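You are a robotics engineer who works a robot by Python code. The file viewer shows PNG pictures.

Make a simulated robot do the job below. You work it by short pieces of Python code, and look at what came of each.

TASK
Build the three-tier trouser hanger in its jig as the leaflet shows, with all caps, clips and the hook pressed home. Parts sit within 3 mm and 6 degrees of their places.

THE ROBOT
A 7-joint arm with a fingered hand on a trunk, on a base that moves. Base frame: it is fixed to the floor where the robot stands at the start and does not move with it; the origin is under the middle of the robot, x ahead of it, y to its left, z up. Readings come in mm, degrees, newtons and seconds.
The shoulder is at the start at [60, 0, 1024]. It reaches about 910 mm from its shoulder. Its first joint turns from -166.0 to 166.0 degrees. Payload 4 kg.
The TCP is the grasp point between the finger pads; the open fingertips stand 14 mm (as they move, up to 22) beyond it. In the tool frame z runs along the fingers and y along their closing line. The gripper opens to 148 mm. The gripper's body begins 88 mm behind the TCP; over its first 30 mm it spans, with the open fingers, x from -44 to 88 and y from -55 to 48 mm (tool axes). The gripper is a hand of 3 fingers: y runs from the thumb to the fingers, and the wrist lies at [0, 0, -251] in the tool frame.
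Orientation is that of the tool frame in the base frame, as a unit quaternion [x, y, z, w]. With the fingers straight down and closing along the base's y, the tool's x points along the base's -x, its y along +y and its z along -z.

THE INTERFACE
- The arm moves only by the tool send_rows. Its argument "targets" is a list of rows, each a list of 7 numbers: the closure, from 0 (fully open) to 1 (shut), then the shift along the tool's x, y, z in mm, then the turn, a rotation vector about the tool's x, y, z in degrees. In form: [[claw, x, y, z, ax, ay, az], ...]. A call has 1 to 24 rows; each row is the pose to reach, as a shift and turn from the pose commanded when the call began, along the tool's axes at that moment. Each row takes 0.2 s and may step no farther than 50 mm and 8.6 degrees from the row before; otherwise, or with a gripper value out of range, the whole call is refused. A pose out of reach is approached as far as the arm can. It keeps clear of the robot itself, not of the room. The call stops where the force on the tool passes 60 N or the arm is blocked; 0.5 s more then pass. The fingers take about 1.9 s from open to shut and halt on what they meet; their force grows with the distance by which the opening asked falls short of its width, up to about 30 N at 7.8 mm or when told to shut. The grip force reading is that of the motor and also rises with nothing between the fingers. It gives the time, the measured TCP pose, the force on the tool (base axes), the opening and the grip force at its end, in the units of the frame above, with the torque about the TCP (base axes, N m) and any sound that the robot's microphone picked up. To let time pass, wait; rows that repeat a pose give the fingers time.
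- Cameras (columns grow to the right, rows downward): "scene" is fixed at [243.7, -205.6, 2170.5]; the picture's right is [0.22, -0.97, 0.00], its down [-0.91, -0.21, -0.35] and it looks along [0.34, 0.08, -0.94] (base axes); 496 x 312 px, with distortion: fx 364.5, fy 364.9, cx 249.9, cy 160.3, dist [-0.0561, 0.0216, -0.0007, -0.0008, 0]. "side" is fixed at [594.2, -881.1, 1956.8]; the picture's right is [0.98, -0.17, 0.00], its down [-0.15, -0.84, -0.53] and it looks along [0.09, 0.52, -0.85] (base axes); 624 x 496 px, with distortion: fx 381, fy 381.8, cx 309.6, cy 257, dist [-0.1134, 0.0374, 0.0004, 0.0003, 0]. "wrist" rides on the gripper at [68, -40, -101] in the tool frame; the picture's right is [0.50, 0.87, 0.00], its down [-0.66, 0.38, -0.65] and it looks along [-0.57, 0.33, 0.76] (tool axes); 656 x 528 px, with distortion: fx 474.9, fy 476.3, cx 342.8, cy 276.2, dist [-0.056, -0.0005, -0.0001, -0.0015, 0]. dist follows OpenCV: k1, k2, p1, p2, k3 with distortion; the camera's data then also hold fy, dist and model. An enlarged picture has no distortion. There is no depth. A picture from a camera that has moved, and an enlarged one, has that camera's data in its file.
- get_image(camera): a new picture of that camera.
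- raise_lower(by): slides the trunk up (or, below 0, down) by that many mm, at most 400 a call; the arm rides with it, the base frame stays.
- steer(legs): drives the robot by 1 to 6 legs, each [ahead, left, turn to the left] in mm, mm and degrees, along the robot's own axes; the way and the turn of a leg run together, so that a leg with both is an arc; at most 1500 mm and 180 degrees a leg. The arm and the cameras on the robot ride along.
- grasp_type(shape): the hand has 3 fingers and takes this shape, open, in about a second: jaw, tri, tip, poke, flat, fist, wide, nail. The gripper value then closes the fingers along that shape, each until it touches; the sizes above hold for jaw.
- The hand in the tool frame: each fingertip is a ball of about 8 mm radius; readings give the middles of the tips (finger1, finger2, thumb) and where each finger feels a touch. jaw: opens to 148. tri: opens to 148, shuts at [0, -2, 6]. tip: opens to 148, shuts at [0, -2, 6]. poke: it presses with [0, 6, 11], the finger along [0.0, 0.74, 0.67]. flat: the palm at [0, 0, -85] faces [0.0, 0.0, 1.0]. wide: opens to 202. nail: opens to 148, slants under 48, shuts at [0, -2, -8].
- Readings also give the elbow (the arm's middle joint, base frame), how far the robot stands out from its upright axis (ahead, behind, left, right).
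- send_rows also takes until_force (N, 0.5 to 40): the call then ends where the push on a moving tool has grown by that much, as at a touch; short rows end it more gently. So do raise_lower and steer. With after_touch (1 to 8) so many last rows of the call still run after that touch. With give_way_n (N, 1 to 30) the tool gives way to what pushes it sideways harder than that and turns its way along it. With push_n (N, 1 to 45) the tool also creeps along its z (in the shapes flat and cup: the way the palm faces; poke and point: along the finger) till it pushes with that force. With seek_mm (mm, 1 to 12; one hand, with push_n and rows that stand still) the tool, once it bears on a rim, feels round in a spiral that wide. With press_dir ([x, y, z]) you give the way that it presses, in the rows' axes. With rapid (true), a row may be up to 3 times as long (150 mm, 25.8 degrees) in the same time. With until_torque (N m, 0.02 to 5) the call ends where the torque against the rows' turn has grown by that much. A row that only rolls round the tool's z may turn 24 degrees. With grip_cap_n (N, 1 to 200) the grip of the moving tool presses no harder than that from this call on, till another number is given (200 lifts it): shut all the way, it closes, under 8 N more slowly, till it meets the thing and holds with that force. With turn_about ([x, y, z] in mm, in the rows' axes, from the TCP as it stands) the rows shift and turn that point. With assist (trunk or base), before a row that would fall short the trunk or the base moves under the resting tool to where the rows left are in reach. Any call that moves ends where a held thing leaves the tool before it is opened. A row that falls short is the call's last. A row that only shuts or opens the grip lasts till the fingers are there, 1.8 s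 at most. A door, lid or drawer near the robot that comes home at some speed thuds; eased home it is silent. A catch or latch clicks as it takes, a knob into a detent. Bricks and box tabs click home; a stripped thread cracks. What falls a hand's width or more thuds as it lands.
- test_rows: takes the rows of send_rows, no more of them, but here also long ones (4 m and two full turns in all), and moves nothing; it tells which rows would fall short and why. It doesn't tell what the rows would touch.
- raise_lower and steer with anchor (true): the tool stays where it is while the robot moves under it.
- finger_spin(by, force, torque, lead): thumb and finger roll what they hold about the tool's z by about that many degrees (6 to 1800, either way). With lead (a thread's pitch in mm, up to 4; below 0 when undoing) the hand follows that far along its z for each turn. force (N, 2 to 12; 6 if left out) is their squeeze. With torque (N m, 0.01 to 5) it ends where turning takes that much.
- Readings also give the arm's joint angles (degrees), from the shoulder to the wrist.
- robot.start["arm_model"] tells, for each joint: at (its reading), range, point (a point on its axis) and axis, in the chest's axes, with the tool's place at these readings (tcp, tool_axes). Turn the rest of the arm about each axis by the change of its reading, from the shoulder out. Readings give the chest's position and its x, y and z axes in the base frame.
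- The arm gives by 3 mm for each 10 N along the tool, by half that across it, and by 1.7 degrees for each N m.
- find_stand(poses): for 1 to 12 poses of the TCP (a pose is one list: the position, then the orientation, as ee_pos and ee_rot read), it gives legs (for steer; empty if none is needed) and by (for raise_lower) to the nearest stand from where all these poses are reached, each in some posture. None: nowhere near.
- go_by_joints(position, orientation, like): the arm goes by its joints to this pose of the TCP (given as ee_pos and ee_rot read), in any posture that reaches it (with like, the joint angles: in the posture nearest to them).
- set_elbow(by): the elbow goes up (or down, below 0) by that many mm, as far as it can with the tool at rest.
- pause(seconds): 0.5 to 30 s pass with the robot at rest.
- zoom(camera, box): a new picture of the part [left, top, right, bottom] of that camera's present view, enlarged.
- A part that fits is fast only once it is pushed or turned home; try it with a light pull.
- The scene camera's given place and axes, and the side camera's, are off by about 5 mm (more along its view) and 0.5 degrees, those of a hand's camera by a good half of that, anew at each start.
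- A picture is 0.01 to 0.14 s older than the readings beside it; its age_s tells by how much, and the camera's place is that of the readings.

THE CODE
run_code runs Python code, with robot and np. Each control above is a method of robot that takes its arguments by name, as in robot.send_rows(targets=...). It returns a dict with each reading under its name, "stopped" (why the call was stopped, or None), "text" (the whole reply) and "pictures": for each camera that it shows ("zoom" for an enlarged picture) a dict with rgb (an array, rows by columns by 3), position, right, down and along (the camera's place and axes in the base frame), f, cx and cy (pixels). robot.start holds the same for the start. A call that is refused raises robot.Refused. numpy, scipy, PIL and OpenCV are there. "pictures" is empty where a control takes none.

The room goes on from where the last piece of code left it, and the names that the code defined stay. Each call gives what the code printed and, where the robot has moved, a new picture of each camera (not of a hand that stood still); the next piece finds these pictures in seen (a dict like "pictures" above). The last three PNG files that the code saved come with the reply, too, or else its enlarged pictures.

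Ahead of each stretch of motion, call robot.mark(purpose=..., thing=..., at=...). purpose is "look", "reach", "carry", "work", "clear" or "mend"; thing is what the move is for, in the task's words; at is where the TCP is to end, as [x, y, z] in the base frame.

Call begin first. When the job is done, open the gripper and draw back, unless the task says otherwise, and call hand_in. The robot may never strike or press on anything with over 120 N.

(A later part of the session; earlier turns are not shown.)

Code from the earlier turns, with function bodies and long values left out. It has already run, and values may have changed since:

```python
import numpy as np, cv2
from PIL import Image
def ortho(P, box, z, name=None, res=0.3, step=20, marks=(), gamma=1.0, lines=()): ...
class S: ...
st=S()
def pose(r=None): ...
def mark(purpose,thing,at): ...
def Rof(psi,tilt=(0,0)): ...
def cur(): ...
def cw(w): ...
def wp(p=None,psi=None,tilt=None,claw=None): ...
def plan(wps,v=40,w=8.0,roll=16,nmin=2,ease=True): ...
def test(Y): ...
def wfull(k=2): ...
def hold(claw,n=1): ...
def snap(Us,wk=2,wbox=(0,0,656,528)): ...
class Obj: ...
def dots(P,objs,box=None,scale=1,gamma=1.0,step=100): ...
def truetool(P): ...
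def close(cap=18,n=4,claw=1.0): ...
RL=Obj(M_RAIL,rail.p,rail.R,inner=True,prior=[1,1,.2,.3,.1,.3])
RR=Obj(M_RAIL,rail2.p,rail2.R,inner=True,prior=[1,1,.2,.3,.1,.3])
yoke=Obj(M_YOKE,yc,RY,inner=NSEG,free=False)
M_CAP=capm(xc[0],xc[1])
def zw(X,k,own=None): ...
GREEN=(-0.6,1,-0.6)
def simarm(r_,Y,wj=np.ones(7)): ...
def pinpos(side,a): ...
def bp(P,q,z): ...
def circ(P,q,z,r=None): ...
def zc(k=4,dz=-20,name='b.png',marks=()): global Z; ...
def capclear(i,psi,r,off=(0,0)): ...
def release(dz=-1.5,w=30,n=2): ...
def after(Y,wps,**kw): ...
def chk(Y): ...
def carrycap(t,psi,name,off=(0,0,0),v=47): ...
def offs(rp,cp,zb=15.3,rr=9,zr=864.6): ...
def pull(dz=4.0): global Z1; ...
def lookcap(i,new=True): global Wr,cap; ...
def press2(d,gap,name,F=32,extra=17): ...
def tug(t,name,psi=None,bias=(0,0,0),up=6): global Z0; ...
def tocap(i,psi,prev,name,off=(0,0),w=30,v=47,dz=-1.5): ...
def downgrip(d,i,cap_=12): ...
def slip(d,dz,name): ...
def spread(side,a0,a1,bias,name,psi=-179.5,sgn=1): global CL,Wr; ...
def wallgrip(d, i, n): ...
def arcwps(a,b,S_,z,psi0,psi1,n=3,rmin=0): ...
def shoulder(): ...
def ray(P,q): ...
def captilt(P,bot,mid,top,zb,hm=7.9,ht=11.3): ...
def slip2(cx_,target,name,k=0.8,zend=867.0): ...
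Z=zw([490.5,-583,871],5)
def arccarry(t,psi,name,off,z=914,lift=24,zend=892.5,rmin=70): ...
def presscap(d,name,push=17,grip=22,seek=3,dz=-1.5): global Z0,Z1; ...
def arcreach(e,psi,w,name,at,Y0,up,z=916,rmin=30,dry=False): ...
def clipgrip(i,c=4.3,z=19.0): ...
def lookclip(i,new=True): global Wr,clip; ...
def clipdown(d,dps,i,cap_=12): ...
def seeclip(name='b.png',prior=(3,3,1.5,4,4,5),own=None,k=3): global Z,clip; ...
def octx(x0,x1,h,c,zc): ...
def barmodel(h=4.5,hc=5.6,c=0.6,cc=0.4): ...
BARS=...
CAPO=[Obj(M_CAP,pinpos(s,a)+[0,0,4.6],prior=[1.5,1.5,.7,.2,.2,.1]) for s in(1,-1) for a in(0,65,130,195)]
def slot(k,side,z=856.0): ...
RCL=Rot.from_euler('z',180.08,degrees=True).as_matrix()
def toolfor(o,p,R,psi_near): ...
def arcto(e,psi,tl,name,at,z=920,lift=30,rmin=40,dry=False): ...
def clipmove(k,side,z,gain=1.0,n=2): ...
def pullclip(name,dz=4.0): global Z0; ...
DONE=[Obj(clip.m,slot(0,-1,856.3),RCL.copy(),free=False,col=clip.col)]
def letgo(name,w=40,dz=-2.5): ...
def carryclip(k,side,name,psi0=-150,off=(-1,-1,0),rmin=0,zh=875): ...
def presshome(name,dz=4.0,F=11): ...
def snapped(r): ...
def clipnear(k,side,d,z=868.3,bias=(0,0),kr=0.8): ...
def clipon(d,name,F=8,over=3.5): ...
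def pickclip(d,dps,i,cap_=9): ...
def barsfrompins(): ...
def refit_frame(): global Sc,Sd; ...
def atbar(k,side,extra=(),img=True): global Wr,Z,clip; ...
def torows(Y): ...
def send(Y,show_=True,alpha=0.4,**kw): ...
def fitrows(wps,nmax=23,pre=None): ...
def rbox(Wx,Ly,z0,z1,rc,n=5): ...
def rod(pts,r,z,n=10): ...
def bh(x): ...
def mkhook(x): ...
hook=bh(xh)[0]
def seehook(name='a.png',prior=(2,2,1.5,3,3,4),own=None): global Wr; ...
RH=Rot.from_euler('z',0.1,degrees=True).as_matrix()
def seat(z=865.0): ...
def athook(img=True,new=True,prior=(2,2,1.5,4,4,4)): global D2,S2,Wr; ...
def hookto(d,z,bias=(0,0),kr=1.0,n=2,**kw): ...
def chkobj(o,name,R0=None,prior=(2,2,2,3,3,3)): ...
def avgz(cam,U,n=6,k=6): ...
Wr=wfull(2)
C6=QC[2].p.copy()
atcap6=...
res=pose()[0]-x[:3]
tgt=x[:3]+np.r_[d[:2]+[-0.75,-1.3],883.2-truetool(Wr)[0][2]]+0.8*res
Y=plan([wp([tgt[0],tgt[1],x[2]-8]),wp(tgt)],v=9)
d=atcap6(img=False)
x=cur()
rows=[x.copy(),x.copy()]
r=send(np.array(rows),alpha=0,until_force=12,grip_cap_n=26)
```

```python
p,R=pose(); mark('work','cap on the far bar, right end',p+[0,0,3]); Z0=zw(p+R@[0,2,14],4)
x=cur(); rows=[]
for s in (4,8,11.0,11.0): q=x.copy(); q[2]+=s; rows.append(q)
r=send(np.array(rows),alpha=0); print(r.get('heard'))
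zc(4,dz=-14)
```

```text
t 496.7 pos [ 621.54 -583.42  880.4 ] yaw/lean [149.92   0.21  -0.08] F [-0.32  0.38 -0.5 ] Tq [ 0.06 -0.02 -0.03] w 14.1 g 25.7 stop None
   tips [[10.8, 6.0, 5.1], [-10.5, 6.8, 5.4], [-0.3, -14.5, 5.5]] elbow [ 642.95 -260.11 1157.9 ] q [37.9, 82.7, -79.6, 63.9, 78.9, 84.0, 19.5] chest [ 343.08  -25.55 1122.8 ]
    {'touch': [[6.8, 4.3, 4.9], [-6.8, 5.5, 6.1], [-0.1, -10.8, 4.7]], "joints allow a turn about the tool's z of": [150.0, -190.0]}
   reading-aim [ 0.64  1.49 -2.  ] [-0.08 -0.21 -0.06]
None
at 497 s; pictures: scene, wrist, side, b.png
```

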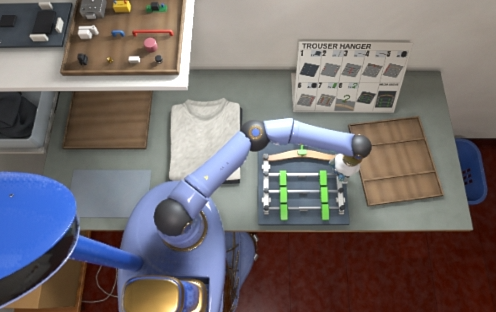

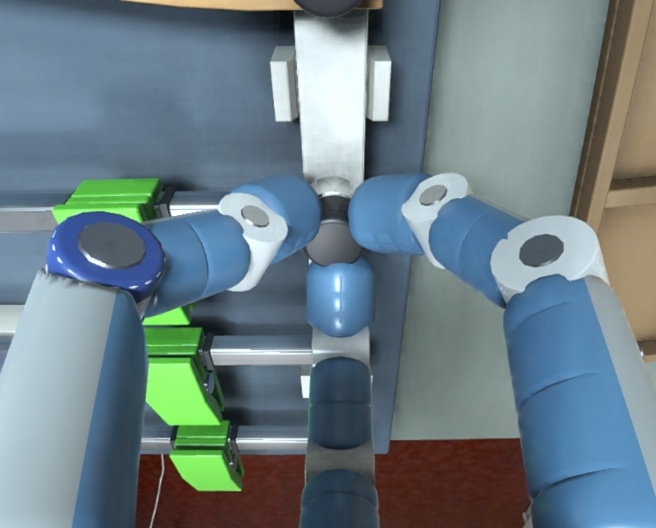

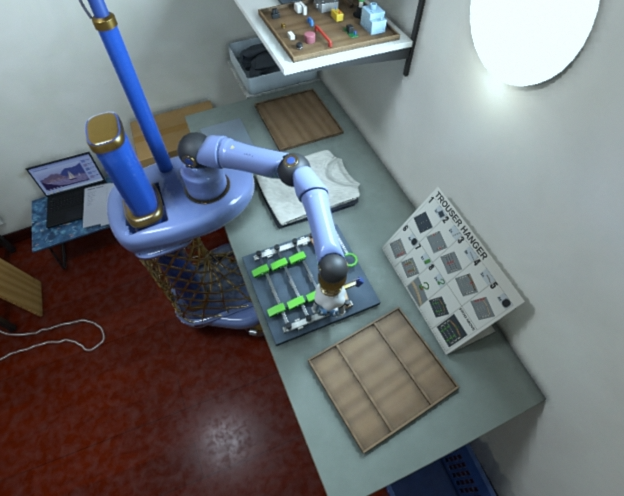

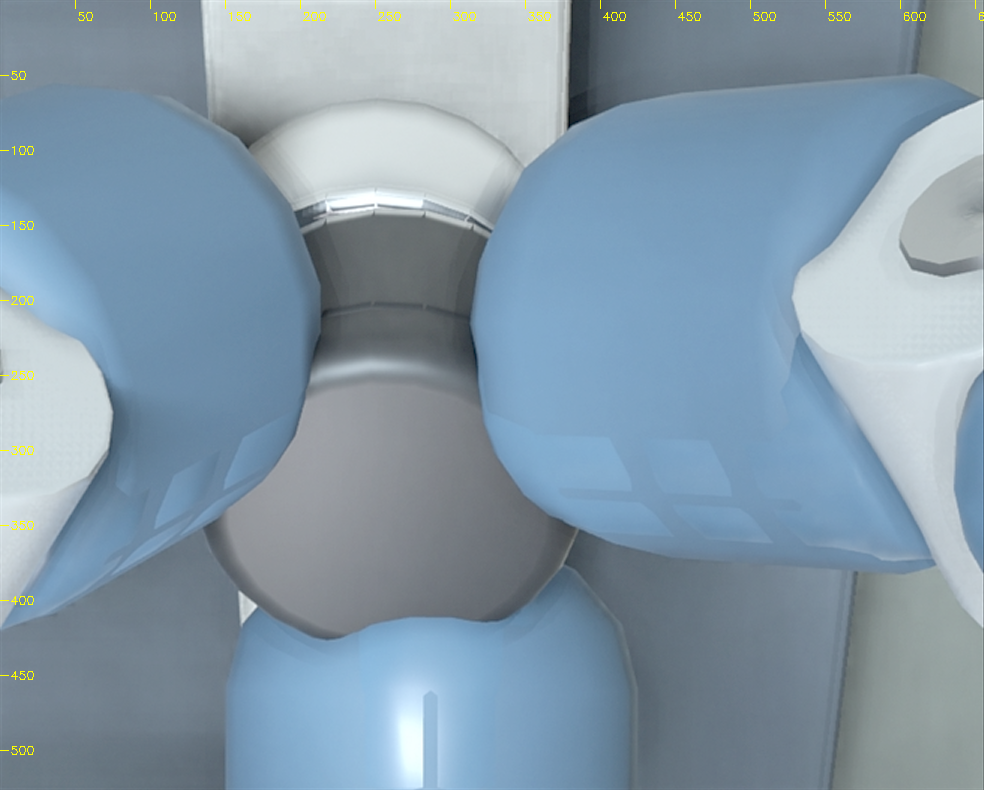

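```python
Z0=Z; y=cur(); y[2]+=3.0; r=send(np.array([y,y,y]),alpha=0,until_force=6); print(r.get('heard'))
zc(4,dz=-14)
Wr=wfull(2); Image.fromarray(dots(Wr,[yoke,RR]+BARS+DONE+[Obj(M_CAP,C6)],[300,0,1100,700],1.2,.7)).save('a.png')
```

```text
t 497.5 pos [ 622.31 -584.1   884.1 ] yaw/lean [150.05   0.21  -0.08] F [ 0.63  0.06 -1.8 ] Tq [ 0.04 -0.01  0.02] w 14.1 g 25.5 stop None
   tips [[10.8, 6.0, 5.1], [-10.5, 6.8, 5.4], [-0.3, -14.5, 5.5]] elbow [ 648.8  -261.43 1160.2 ] q [37.9, 82.4, -79.7, 63.9, 78.7, 84.1, 19.5] chest [ 343.17  -25.57 1122.9 ]
    {'mean force': [0.15, 0.48, -0.66], 'touch': [[5.8, 4.3, 4.6], [-8.2, 4.9, 5.6], [0.4, -9.4, 5.2]], "joints allow a turn about the tool's z of": [150.0, -190.0]}
   reading-aim [ 1.41  0.81 -1.3 ] [-0.08 -0.21  0.07]
None
at 498 s; pictures: scene, wrist, side, b.png, a.png
```

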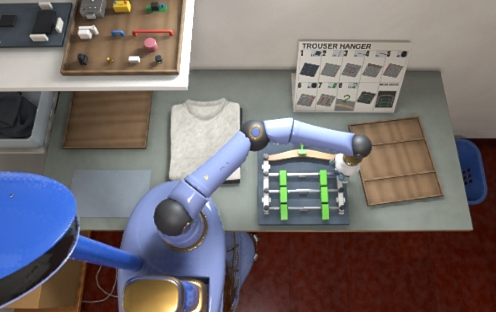

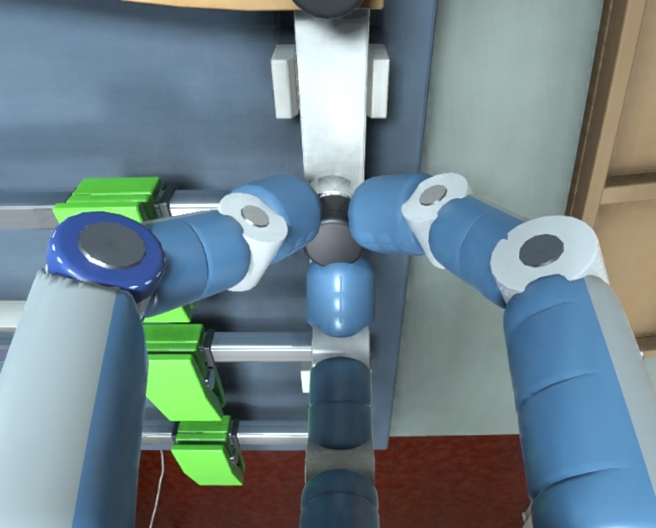

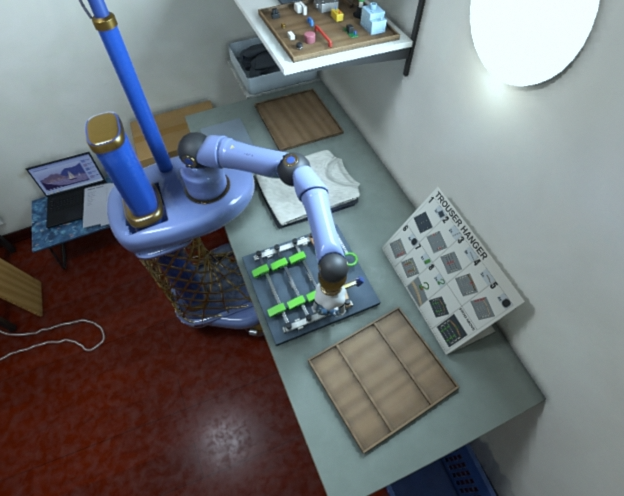

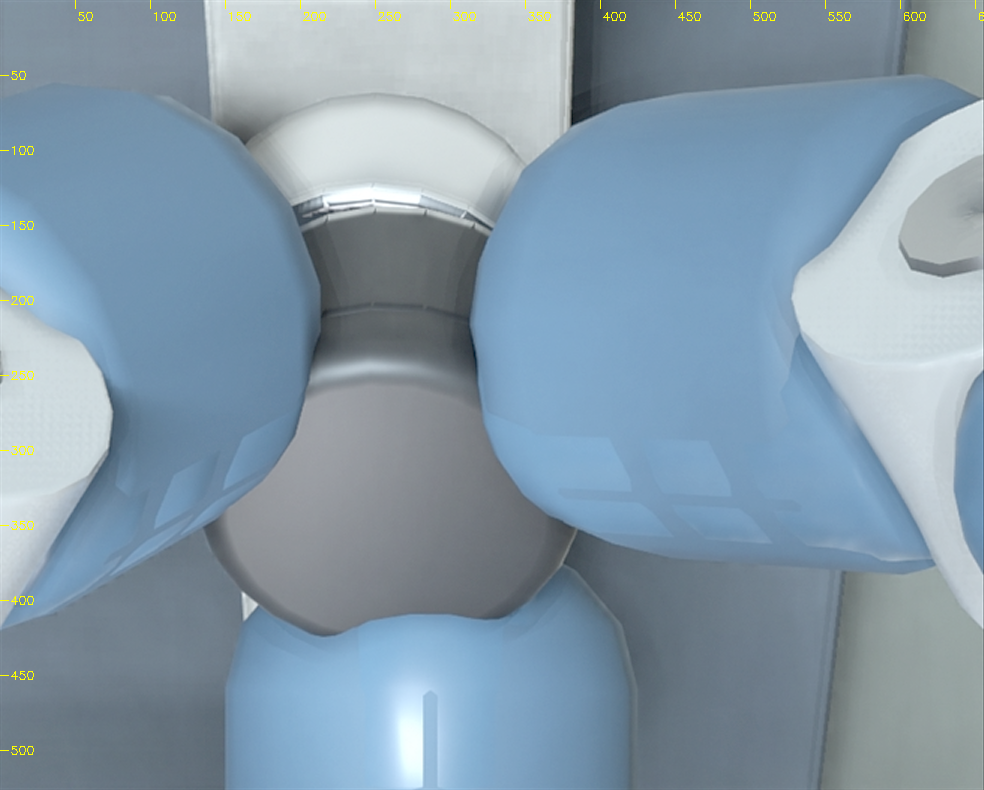

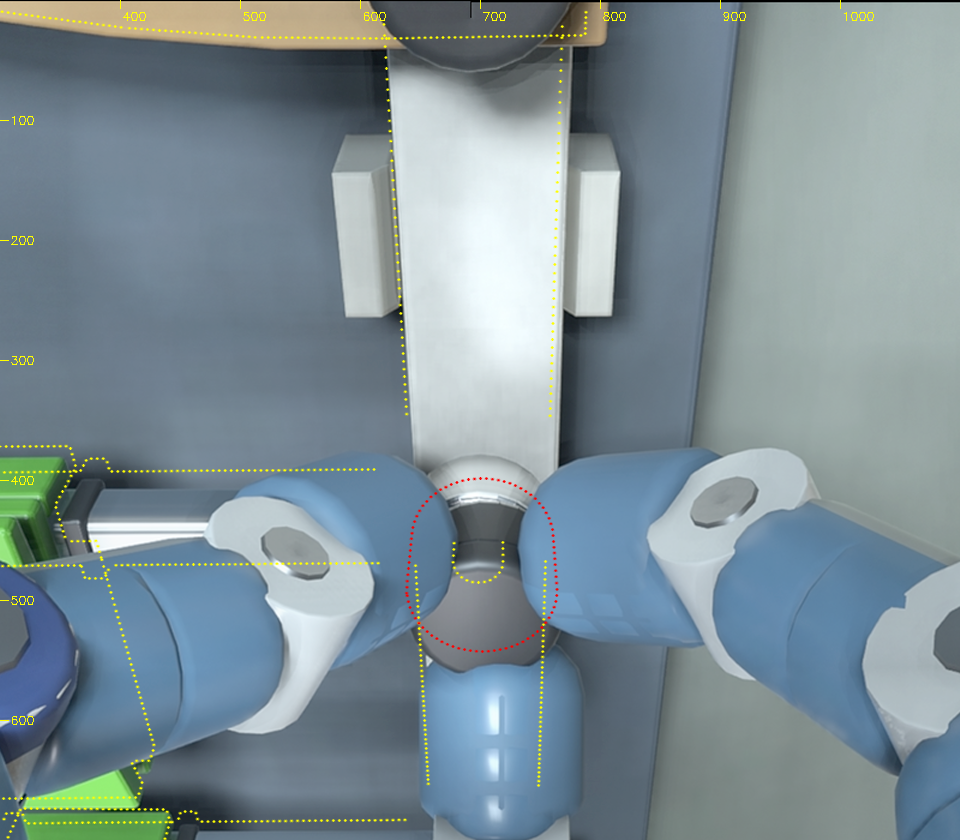

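```python
x=cur(); nm='cap on the far bar, right end'; e=np.array([610,-470,985.])
mark('clear',nm,e)
rows=[]
for s in (2.2,4.2,5.2,5.2): q=x.copy(); q[2]-=s; rows.append(q)
r=send(np.array(rows),alpha=0,until_force=5); print(r.get('heard'))
p,R=pose(); x=cur(); st.cmd=(np.r_[x[:2],p[2]],Rof(x[3],x[4:6]))
r=send(hold(cw(38),2),alpha=0,grip_cap_n=200); print(r.get('heard'))
x=cur(); Y0=np.array([np.r_[x[:2],x[2]+14,x[3:]]])
for e in ([560,-640,990.],[540,-600,1000.]):
    Y,kw=fitrows([wp([x[0],x[1],925]),wp(e,None,[0,0],0.0)],10,Y0); Y=np.vstack([Y0,Y]); chk(Y); print(kw); test(Y)
zc(4,dz=-14)
```

```text
t 498.5 pos [ 621.42 -583.08  881.2 ] yaw/lean [150.05   0.21  -0.08] F [ 1.96  0.07 -0.3 ] Tq [ 0.02  0.02 -0.05] w 14.0 g 26.0 stop None
   tips [[10.8, 6.0, 5.1], [-10.5, 6.8, 5.4], [-0.3, -14.5, 5.5]] elbow [ 645.33 -259.52 1156.1 ] q [37.8, 82.9, -80.5, 64.2, 79.5, 84.5, 19.2] chest [ 344.14  -26.3  1119.8 ]
    {'touch': [[7.4, 3.5, 4.5], [-7.7, 5.5, 5.6], [-0.6, -10.0, 5.4]], "joints allow a turn about the tool's z of": [150.0, -190.0]}
   reading-aim [0.52 1.83 1.  ] [-0.08 -0.21  0.07]
None
t 500.1 pos [ 620.76 -583.24  881.1 ] yaw/lean [150.05   0.07  -0.15] F [-0.12 -0.08  0.3 ] Tq [0.02 0.03 0.01] w 38.9 g 0.0 stop None
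   tips [[22.5, 13.0, 5.8], [-23.0, 13.2, 4.8], [-0.1, -27.2, 5.3]] elbow [ 645.33 -259.52 1156.1 ] q [37.8, 82.9, -80.4, 64.2, 79.5, 84.4, 19.1] chest [ 343.94  -26.26 1119.9 ]
    {'mean force': [1.01, -0.06, 0.47], "joints allow a turn about the tool's z of": [150.0, -190.0]}
   reading-aim [-0.14  1.67 -0.1 ] [-0.15 -0.06  0.07]
None
rows 11 end q [ 55.78  76.07 -83.11  40.34  75.77  96.2   24.  ] j7 range 19.53885144335314 23.996791178115995 min clear 184.57680448143657 min swivel 78.17461544273779
{}
every row is in reach
fingertips at the last pose, as now bent (base frame): [[705.0, -520.0, 983.0], [661.0, -505.0, 984.0], [695.0, -474.0, 983.0]]
rows 11 end q [ 45.74  73.05 -85.77  61.75  73.09  94.35  12.54] j7 range 12.54300908054062 20.203529043242305 min clear 179.0258697514987 min swivel 77.72206488536088
{}
every row is in reach
fingertips at the last pose, as now bent (base frame): [[677.0, -485.0, 993.0], [633.0, -471.0, 994.0], [667.0, -439.0, 993.0]]
at 500 s; pictures: scene, wrist, side, b.png
```

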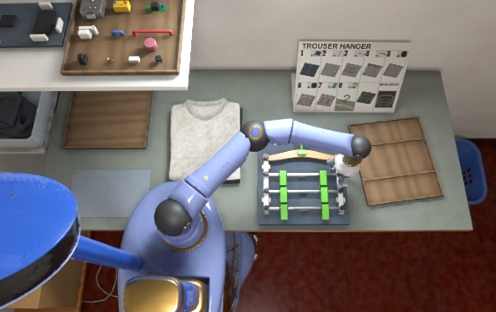

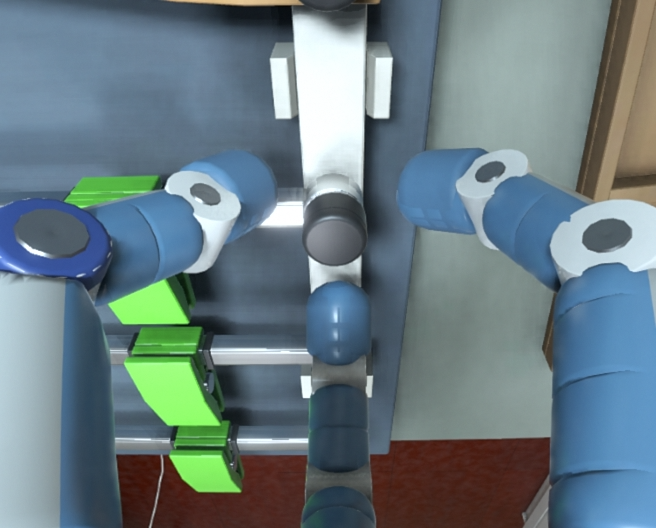

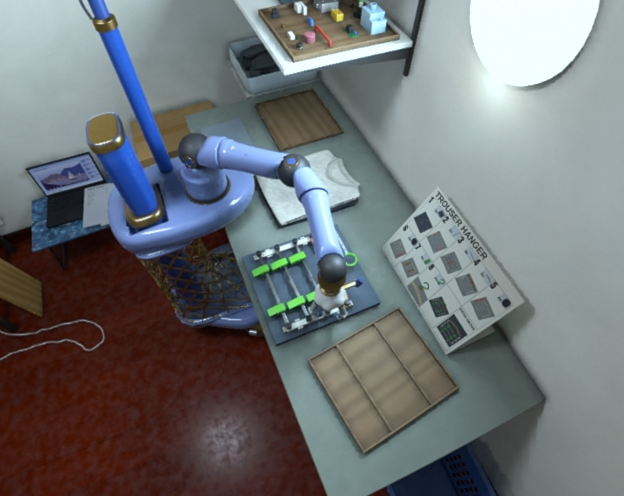

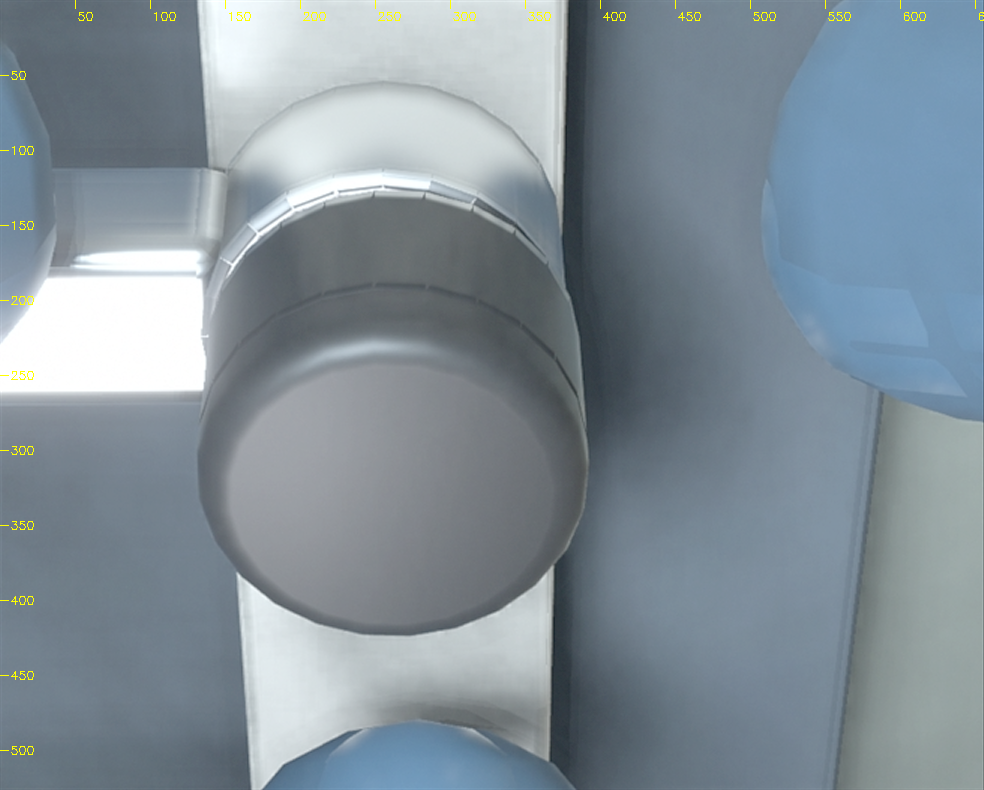

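```python
e=np.array([630,-225,945.])
Y,kw=fitrows([wp([x[0],x[1],916]),wp([630,-470,924],None,[0,0]),wp([640,-340,930],None,None,cw(90)),wp(e,None,[0,0],0.0)],15,Y0); Y=np.vstack([Y0,Y,Y[-1:]]); chk(Y); print(kw)
cl=min(s[2] for s in simarm(st.r,Y))
if cl>45:
    mark('clear',nm,e); r=send(Y,**kw); print(r.get('heard'))
    refit_frame()
    SF,DF,_=snap(np.array([[440,-640,830],[440,-250,830],[800,-640,880],[800,-250,880]]),0)
    Q=[]
    for k in range(3):
        for s in(1,-1): Q.append(chkobj(Obj(clip.m,slot(k,s,856.7),RCL.copy(),col=GREEN),f'clip {k} {s}'))
    Q.append(chkobj(Obj(hook.m,seat(865),RH.copy(),col=GREEN),'hook')); Q.append(chkobj(yoke,'yoke',prior=(2,2,2,1,1,1)))
    for i,o in enumerate(CAPO): Q.append(chkobj(o,f'cap {i}',prior=(2,2,2,.1,.1,.1)))
    for o,n in((RL,'RL'),(RR,'RR')): Q.append(chkobj(o,n,prior=(2,2,2,1,1,1)))
    Image.fromarray(ortho(SF,[430,810,-630,-260],868,res=.36,step=50)).save('a.png'); Image.fromarray(dots(DF,Q,None,1.2)).save('b.png')
```

```text
rows 17 end q [-27.72  72.66 -98.13 136.96  72.28  82.78  10.69] j7 range 7.771080009921713 19.581938469051785 min clear 50.60549576509962 min swivel 76.00226022204743
{}
t 504.0 pos [ 629.99 -220.7   942.7 ] yaw/lean [149.92   0.06  -0.15] F [0.06 0.7  0.1 ] Tq [-0.01  0.03 -0.02] w 137.5 g 0.1 stop None
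   tips [[70.8, 39.3, 6.7], [-70.8, 41.0, 5.8], [0.0, -78.8, 6.6]] elbow [ 702.98   96.82 1224.  ] q [-28.3, 73.3, -97.5, 137.5, 73.4, 82.6, 10.9] chest [ 343.58  -26.48 1123.2 ]
    {"joints allow a turn about the tool's z of": [160.0, -240.0]}
   reading-aim [-0.01  4.3  -2.3 ] [-0.15 -0.07 -0.06]
None
rails [ 589.23 -306.39  856.23] [ 589.68 -582.21  855.96]
clip 0 1 [ 492.4 -369.5  857.1] off [ 0.5 -0.   0.4] turn [-0.6  0.3  0.2]
clip 0 -1 [ 492.4 -519.1  856.4] off [ 0.3  0.1 -0.3] turn [ 0.   0.9 -0.5]
clip 1 1 [ 557.4 -369.8  857.5] off [ 0.5 -0.3  0.8] turn [-1.5 -0.2 -0.3]
clip 1 -1 [ 557.7 -519.2  856.7] off [0.6 0.  0. ] turn [-0.1 -0.2 -0. ]
clip 2 1 [ 622.  -369.8  857.3] off [ 0.2 -0.3  0.6] turn [-1.5 -0.2 -0.4]
clip 2 -1 [ 622.4 -519.2  856.8] off [ 0.3 -0.   0.1] turn [-0.3 -0.3  0.3]
hook [ 706.5 -444.2  865.5] off [0.2 0.1 0.5] turn [-0.  -0.  -0.2]
yoke [ 686.4 -444.2  864.8] off [ 0.3  0.2 -0.3] turn [0.  0.2 0.1]
cap 0 [ 491.6 -305.9  877.9] off [-0.1 -0.   0. ] turn [-0.  0.  0.]
cap 1 [ 556.6 -306.2  877.9] off [-0.  -0.   0.2] turn [-0.  0.  0.]
cap 2 [ 621.6 -306.5  877.6] off [-0.  -0.   0.1] turn [-0. -0. -0.]
cap 3 [ 686.6 -306.8  877.5] off [-0.  -0.1  0.1] turn [ 0.  0. -0.]
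cap 4 [ 491.9 -582.8  877.5] off [-0. -0. -0.] turn [-0. -0. -0.]
cap 5 [ 557.1 -582.5  877.4] off [ 0.1 -0.  -0.1] turn [-0.  0.  0.]
cap 6 [ 622.  -582.5  878.4] off [-0.  -0.1  0.3] turn [-0. -0.  0.]
cap 7 [ 687.  -581.7  877.2] off [ 0.1  0.1 -0.2] turn [ 0. -0. -0.]
RL [ 589.4 -306.4  856.3] off [ 0.2 -0.   0.1] turn [ 0. -0. -0.]
RR [ 589.6 -582.2  855.9] off [-0.  -0.  -0.1] turn [-0.1  0.1  0. ]
at 504 s; pictures: scene, wrist, side, a.png, b.png
```

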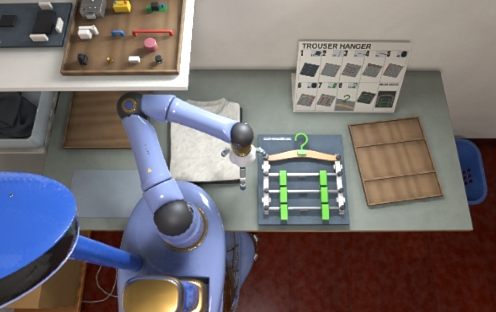

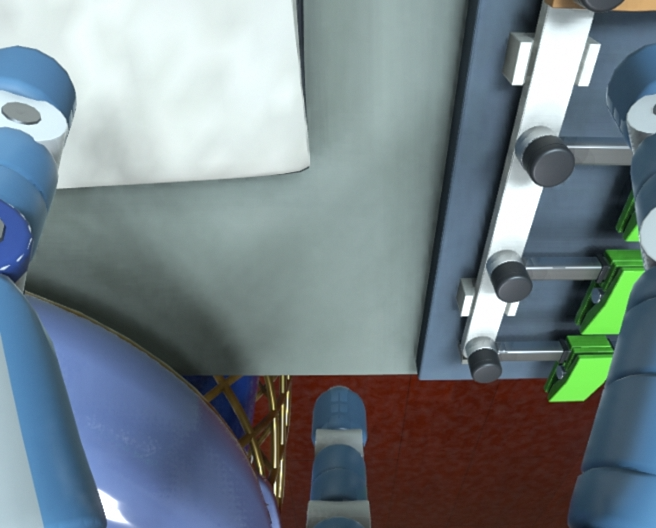

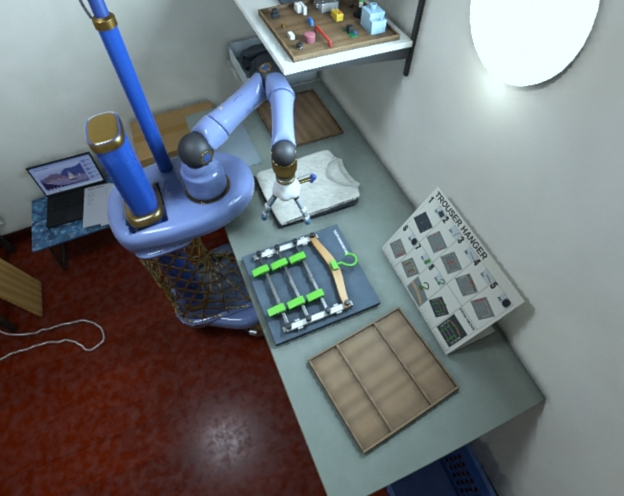

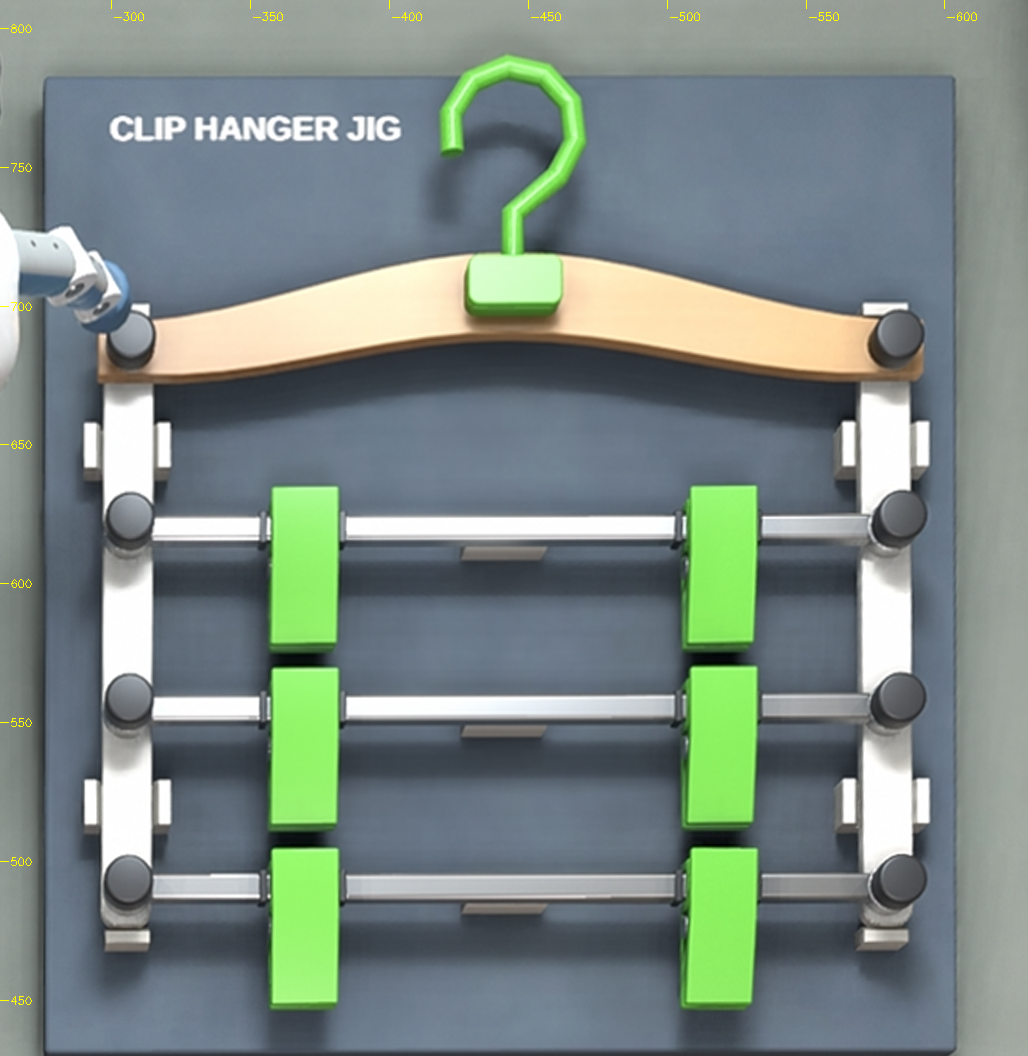

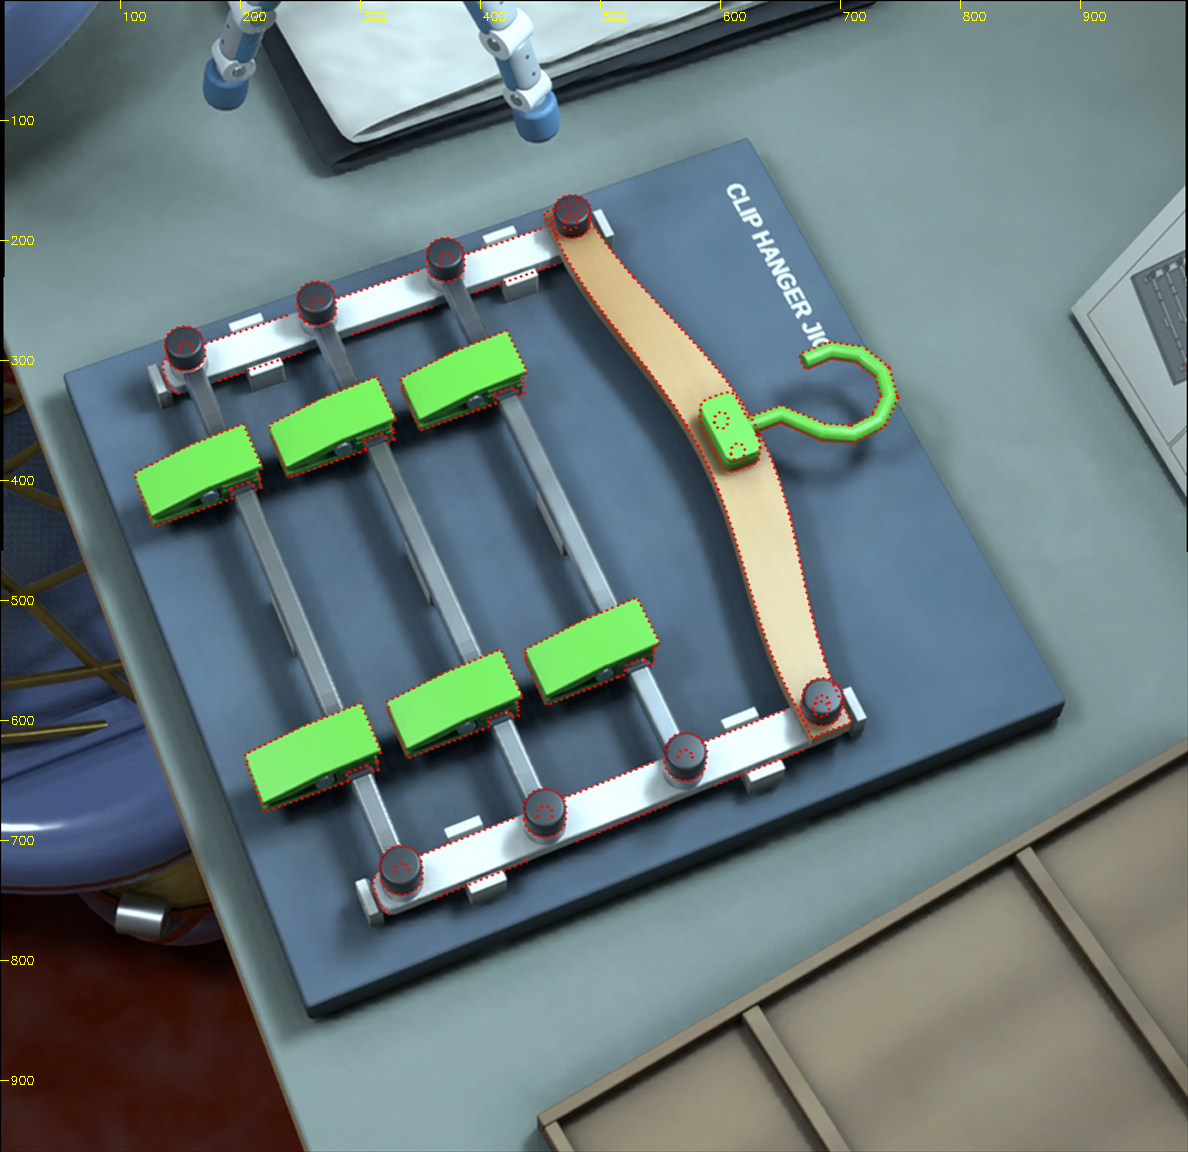

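Request:
hand_in()

```text
Handed in.
```

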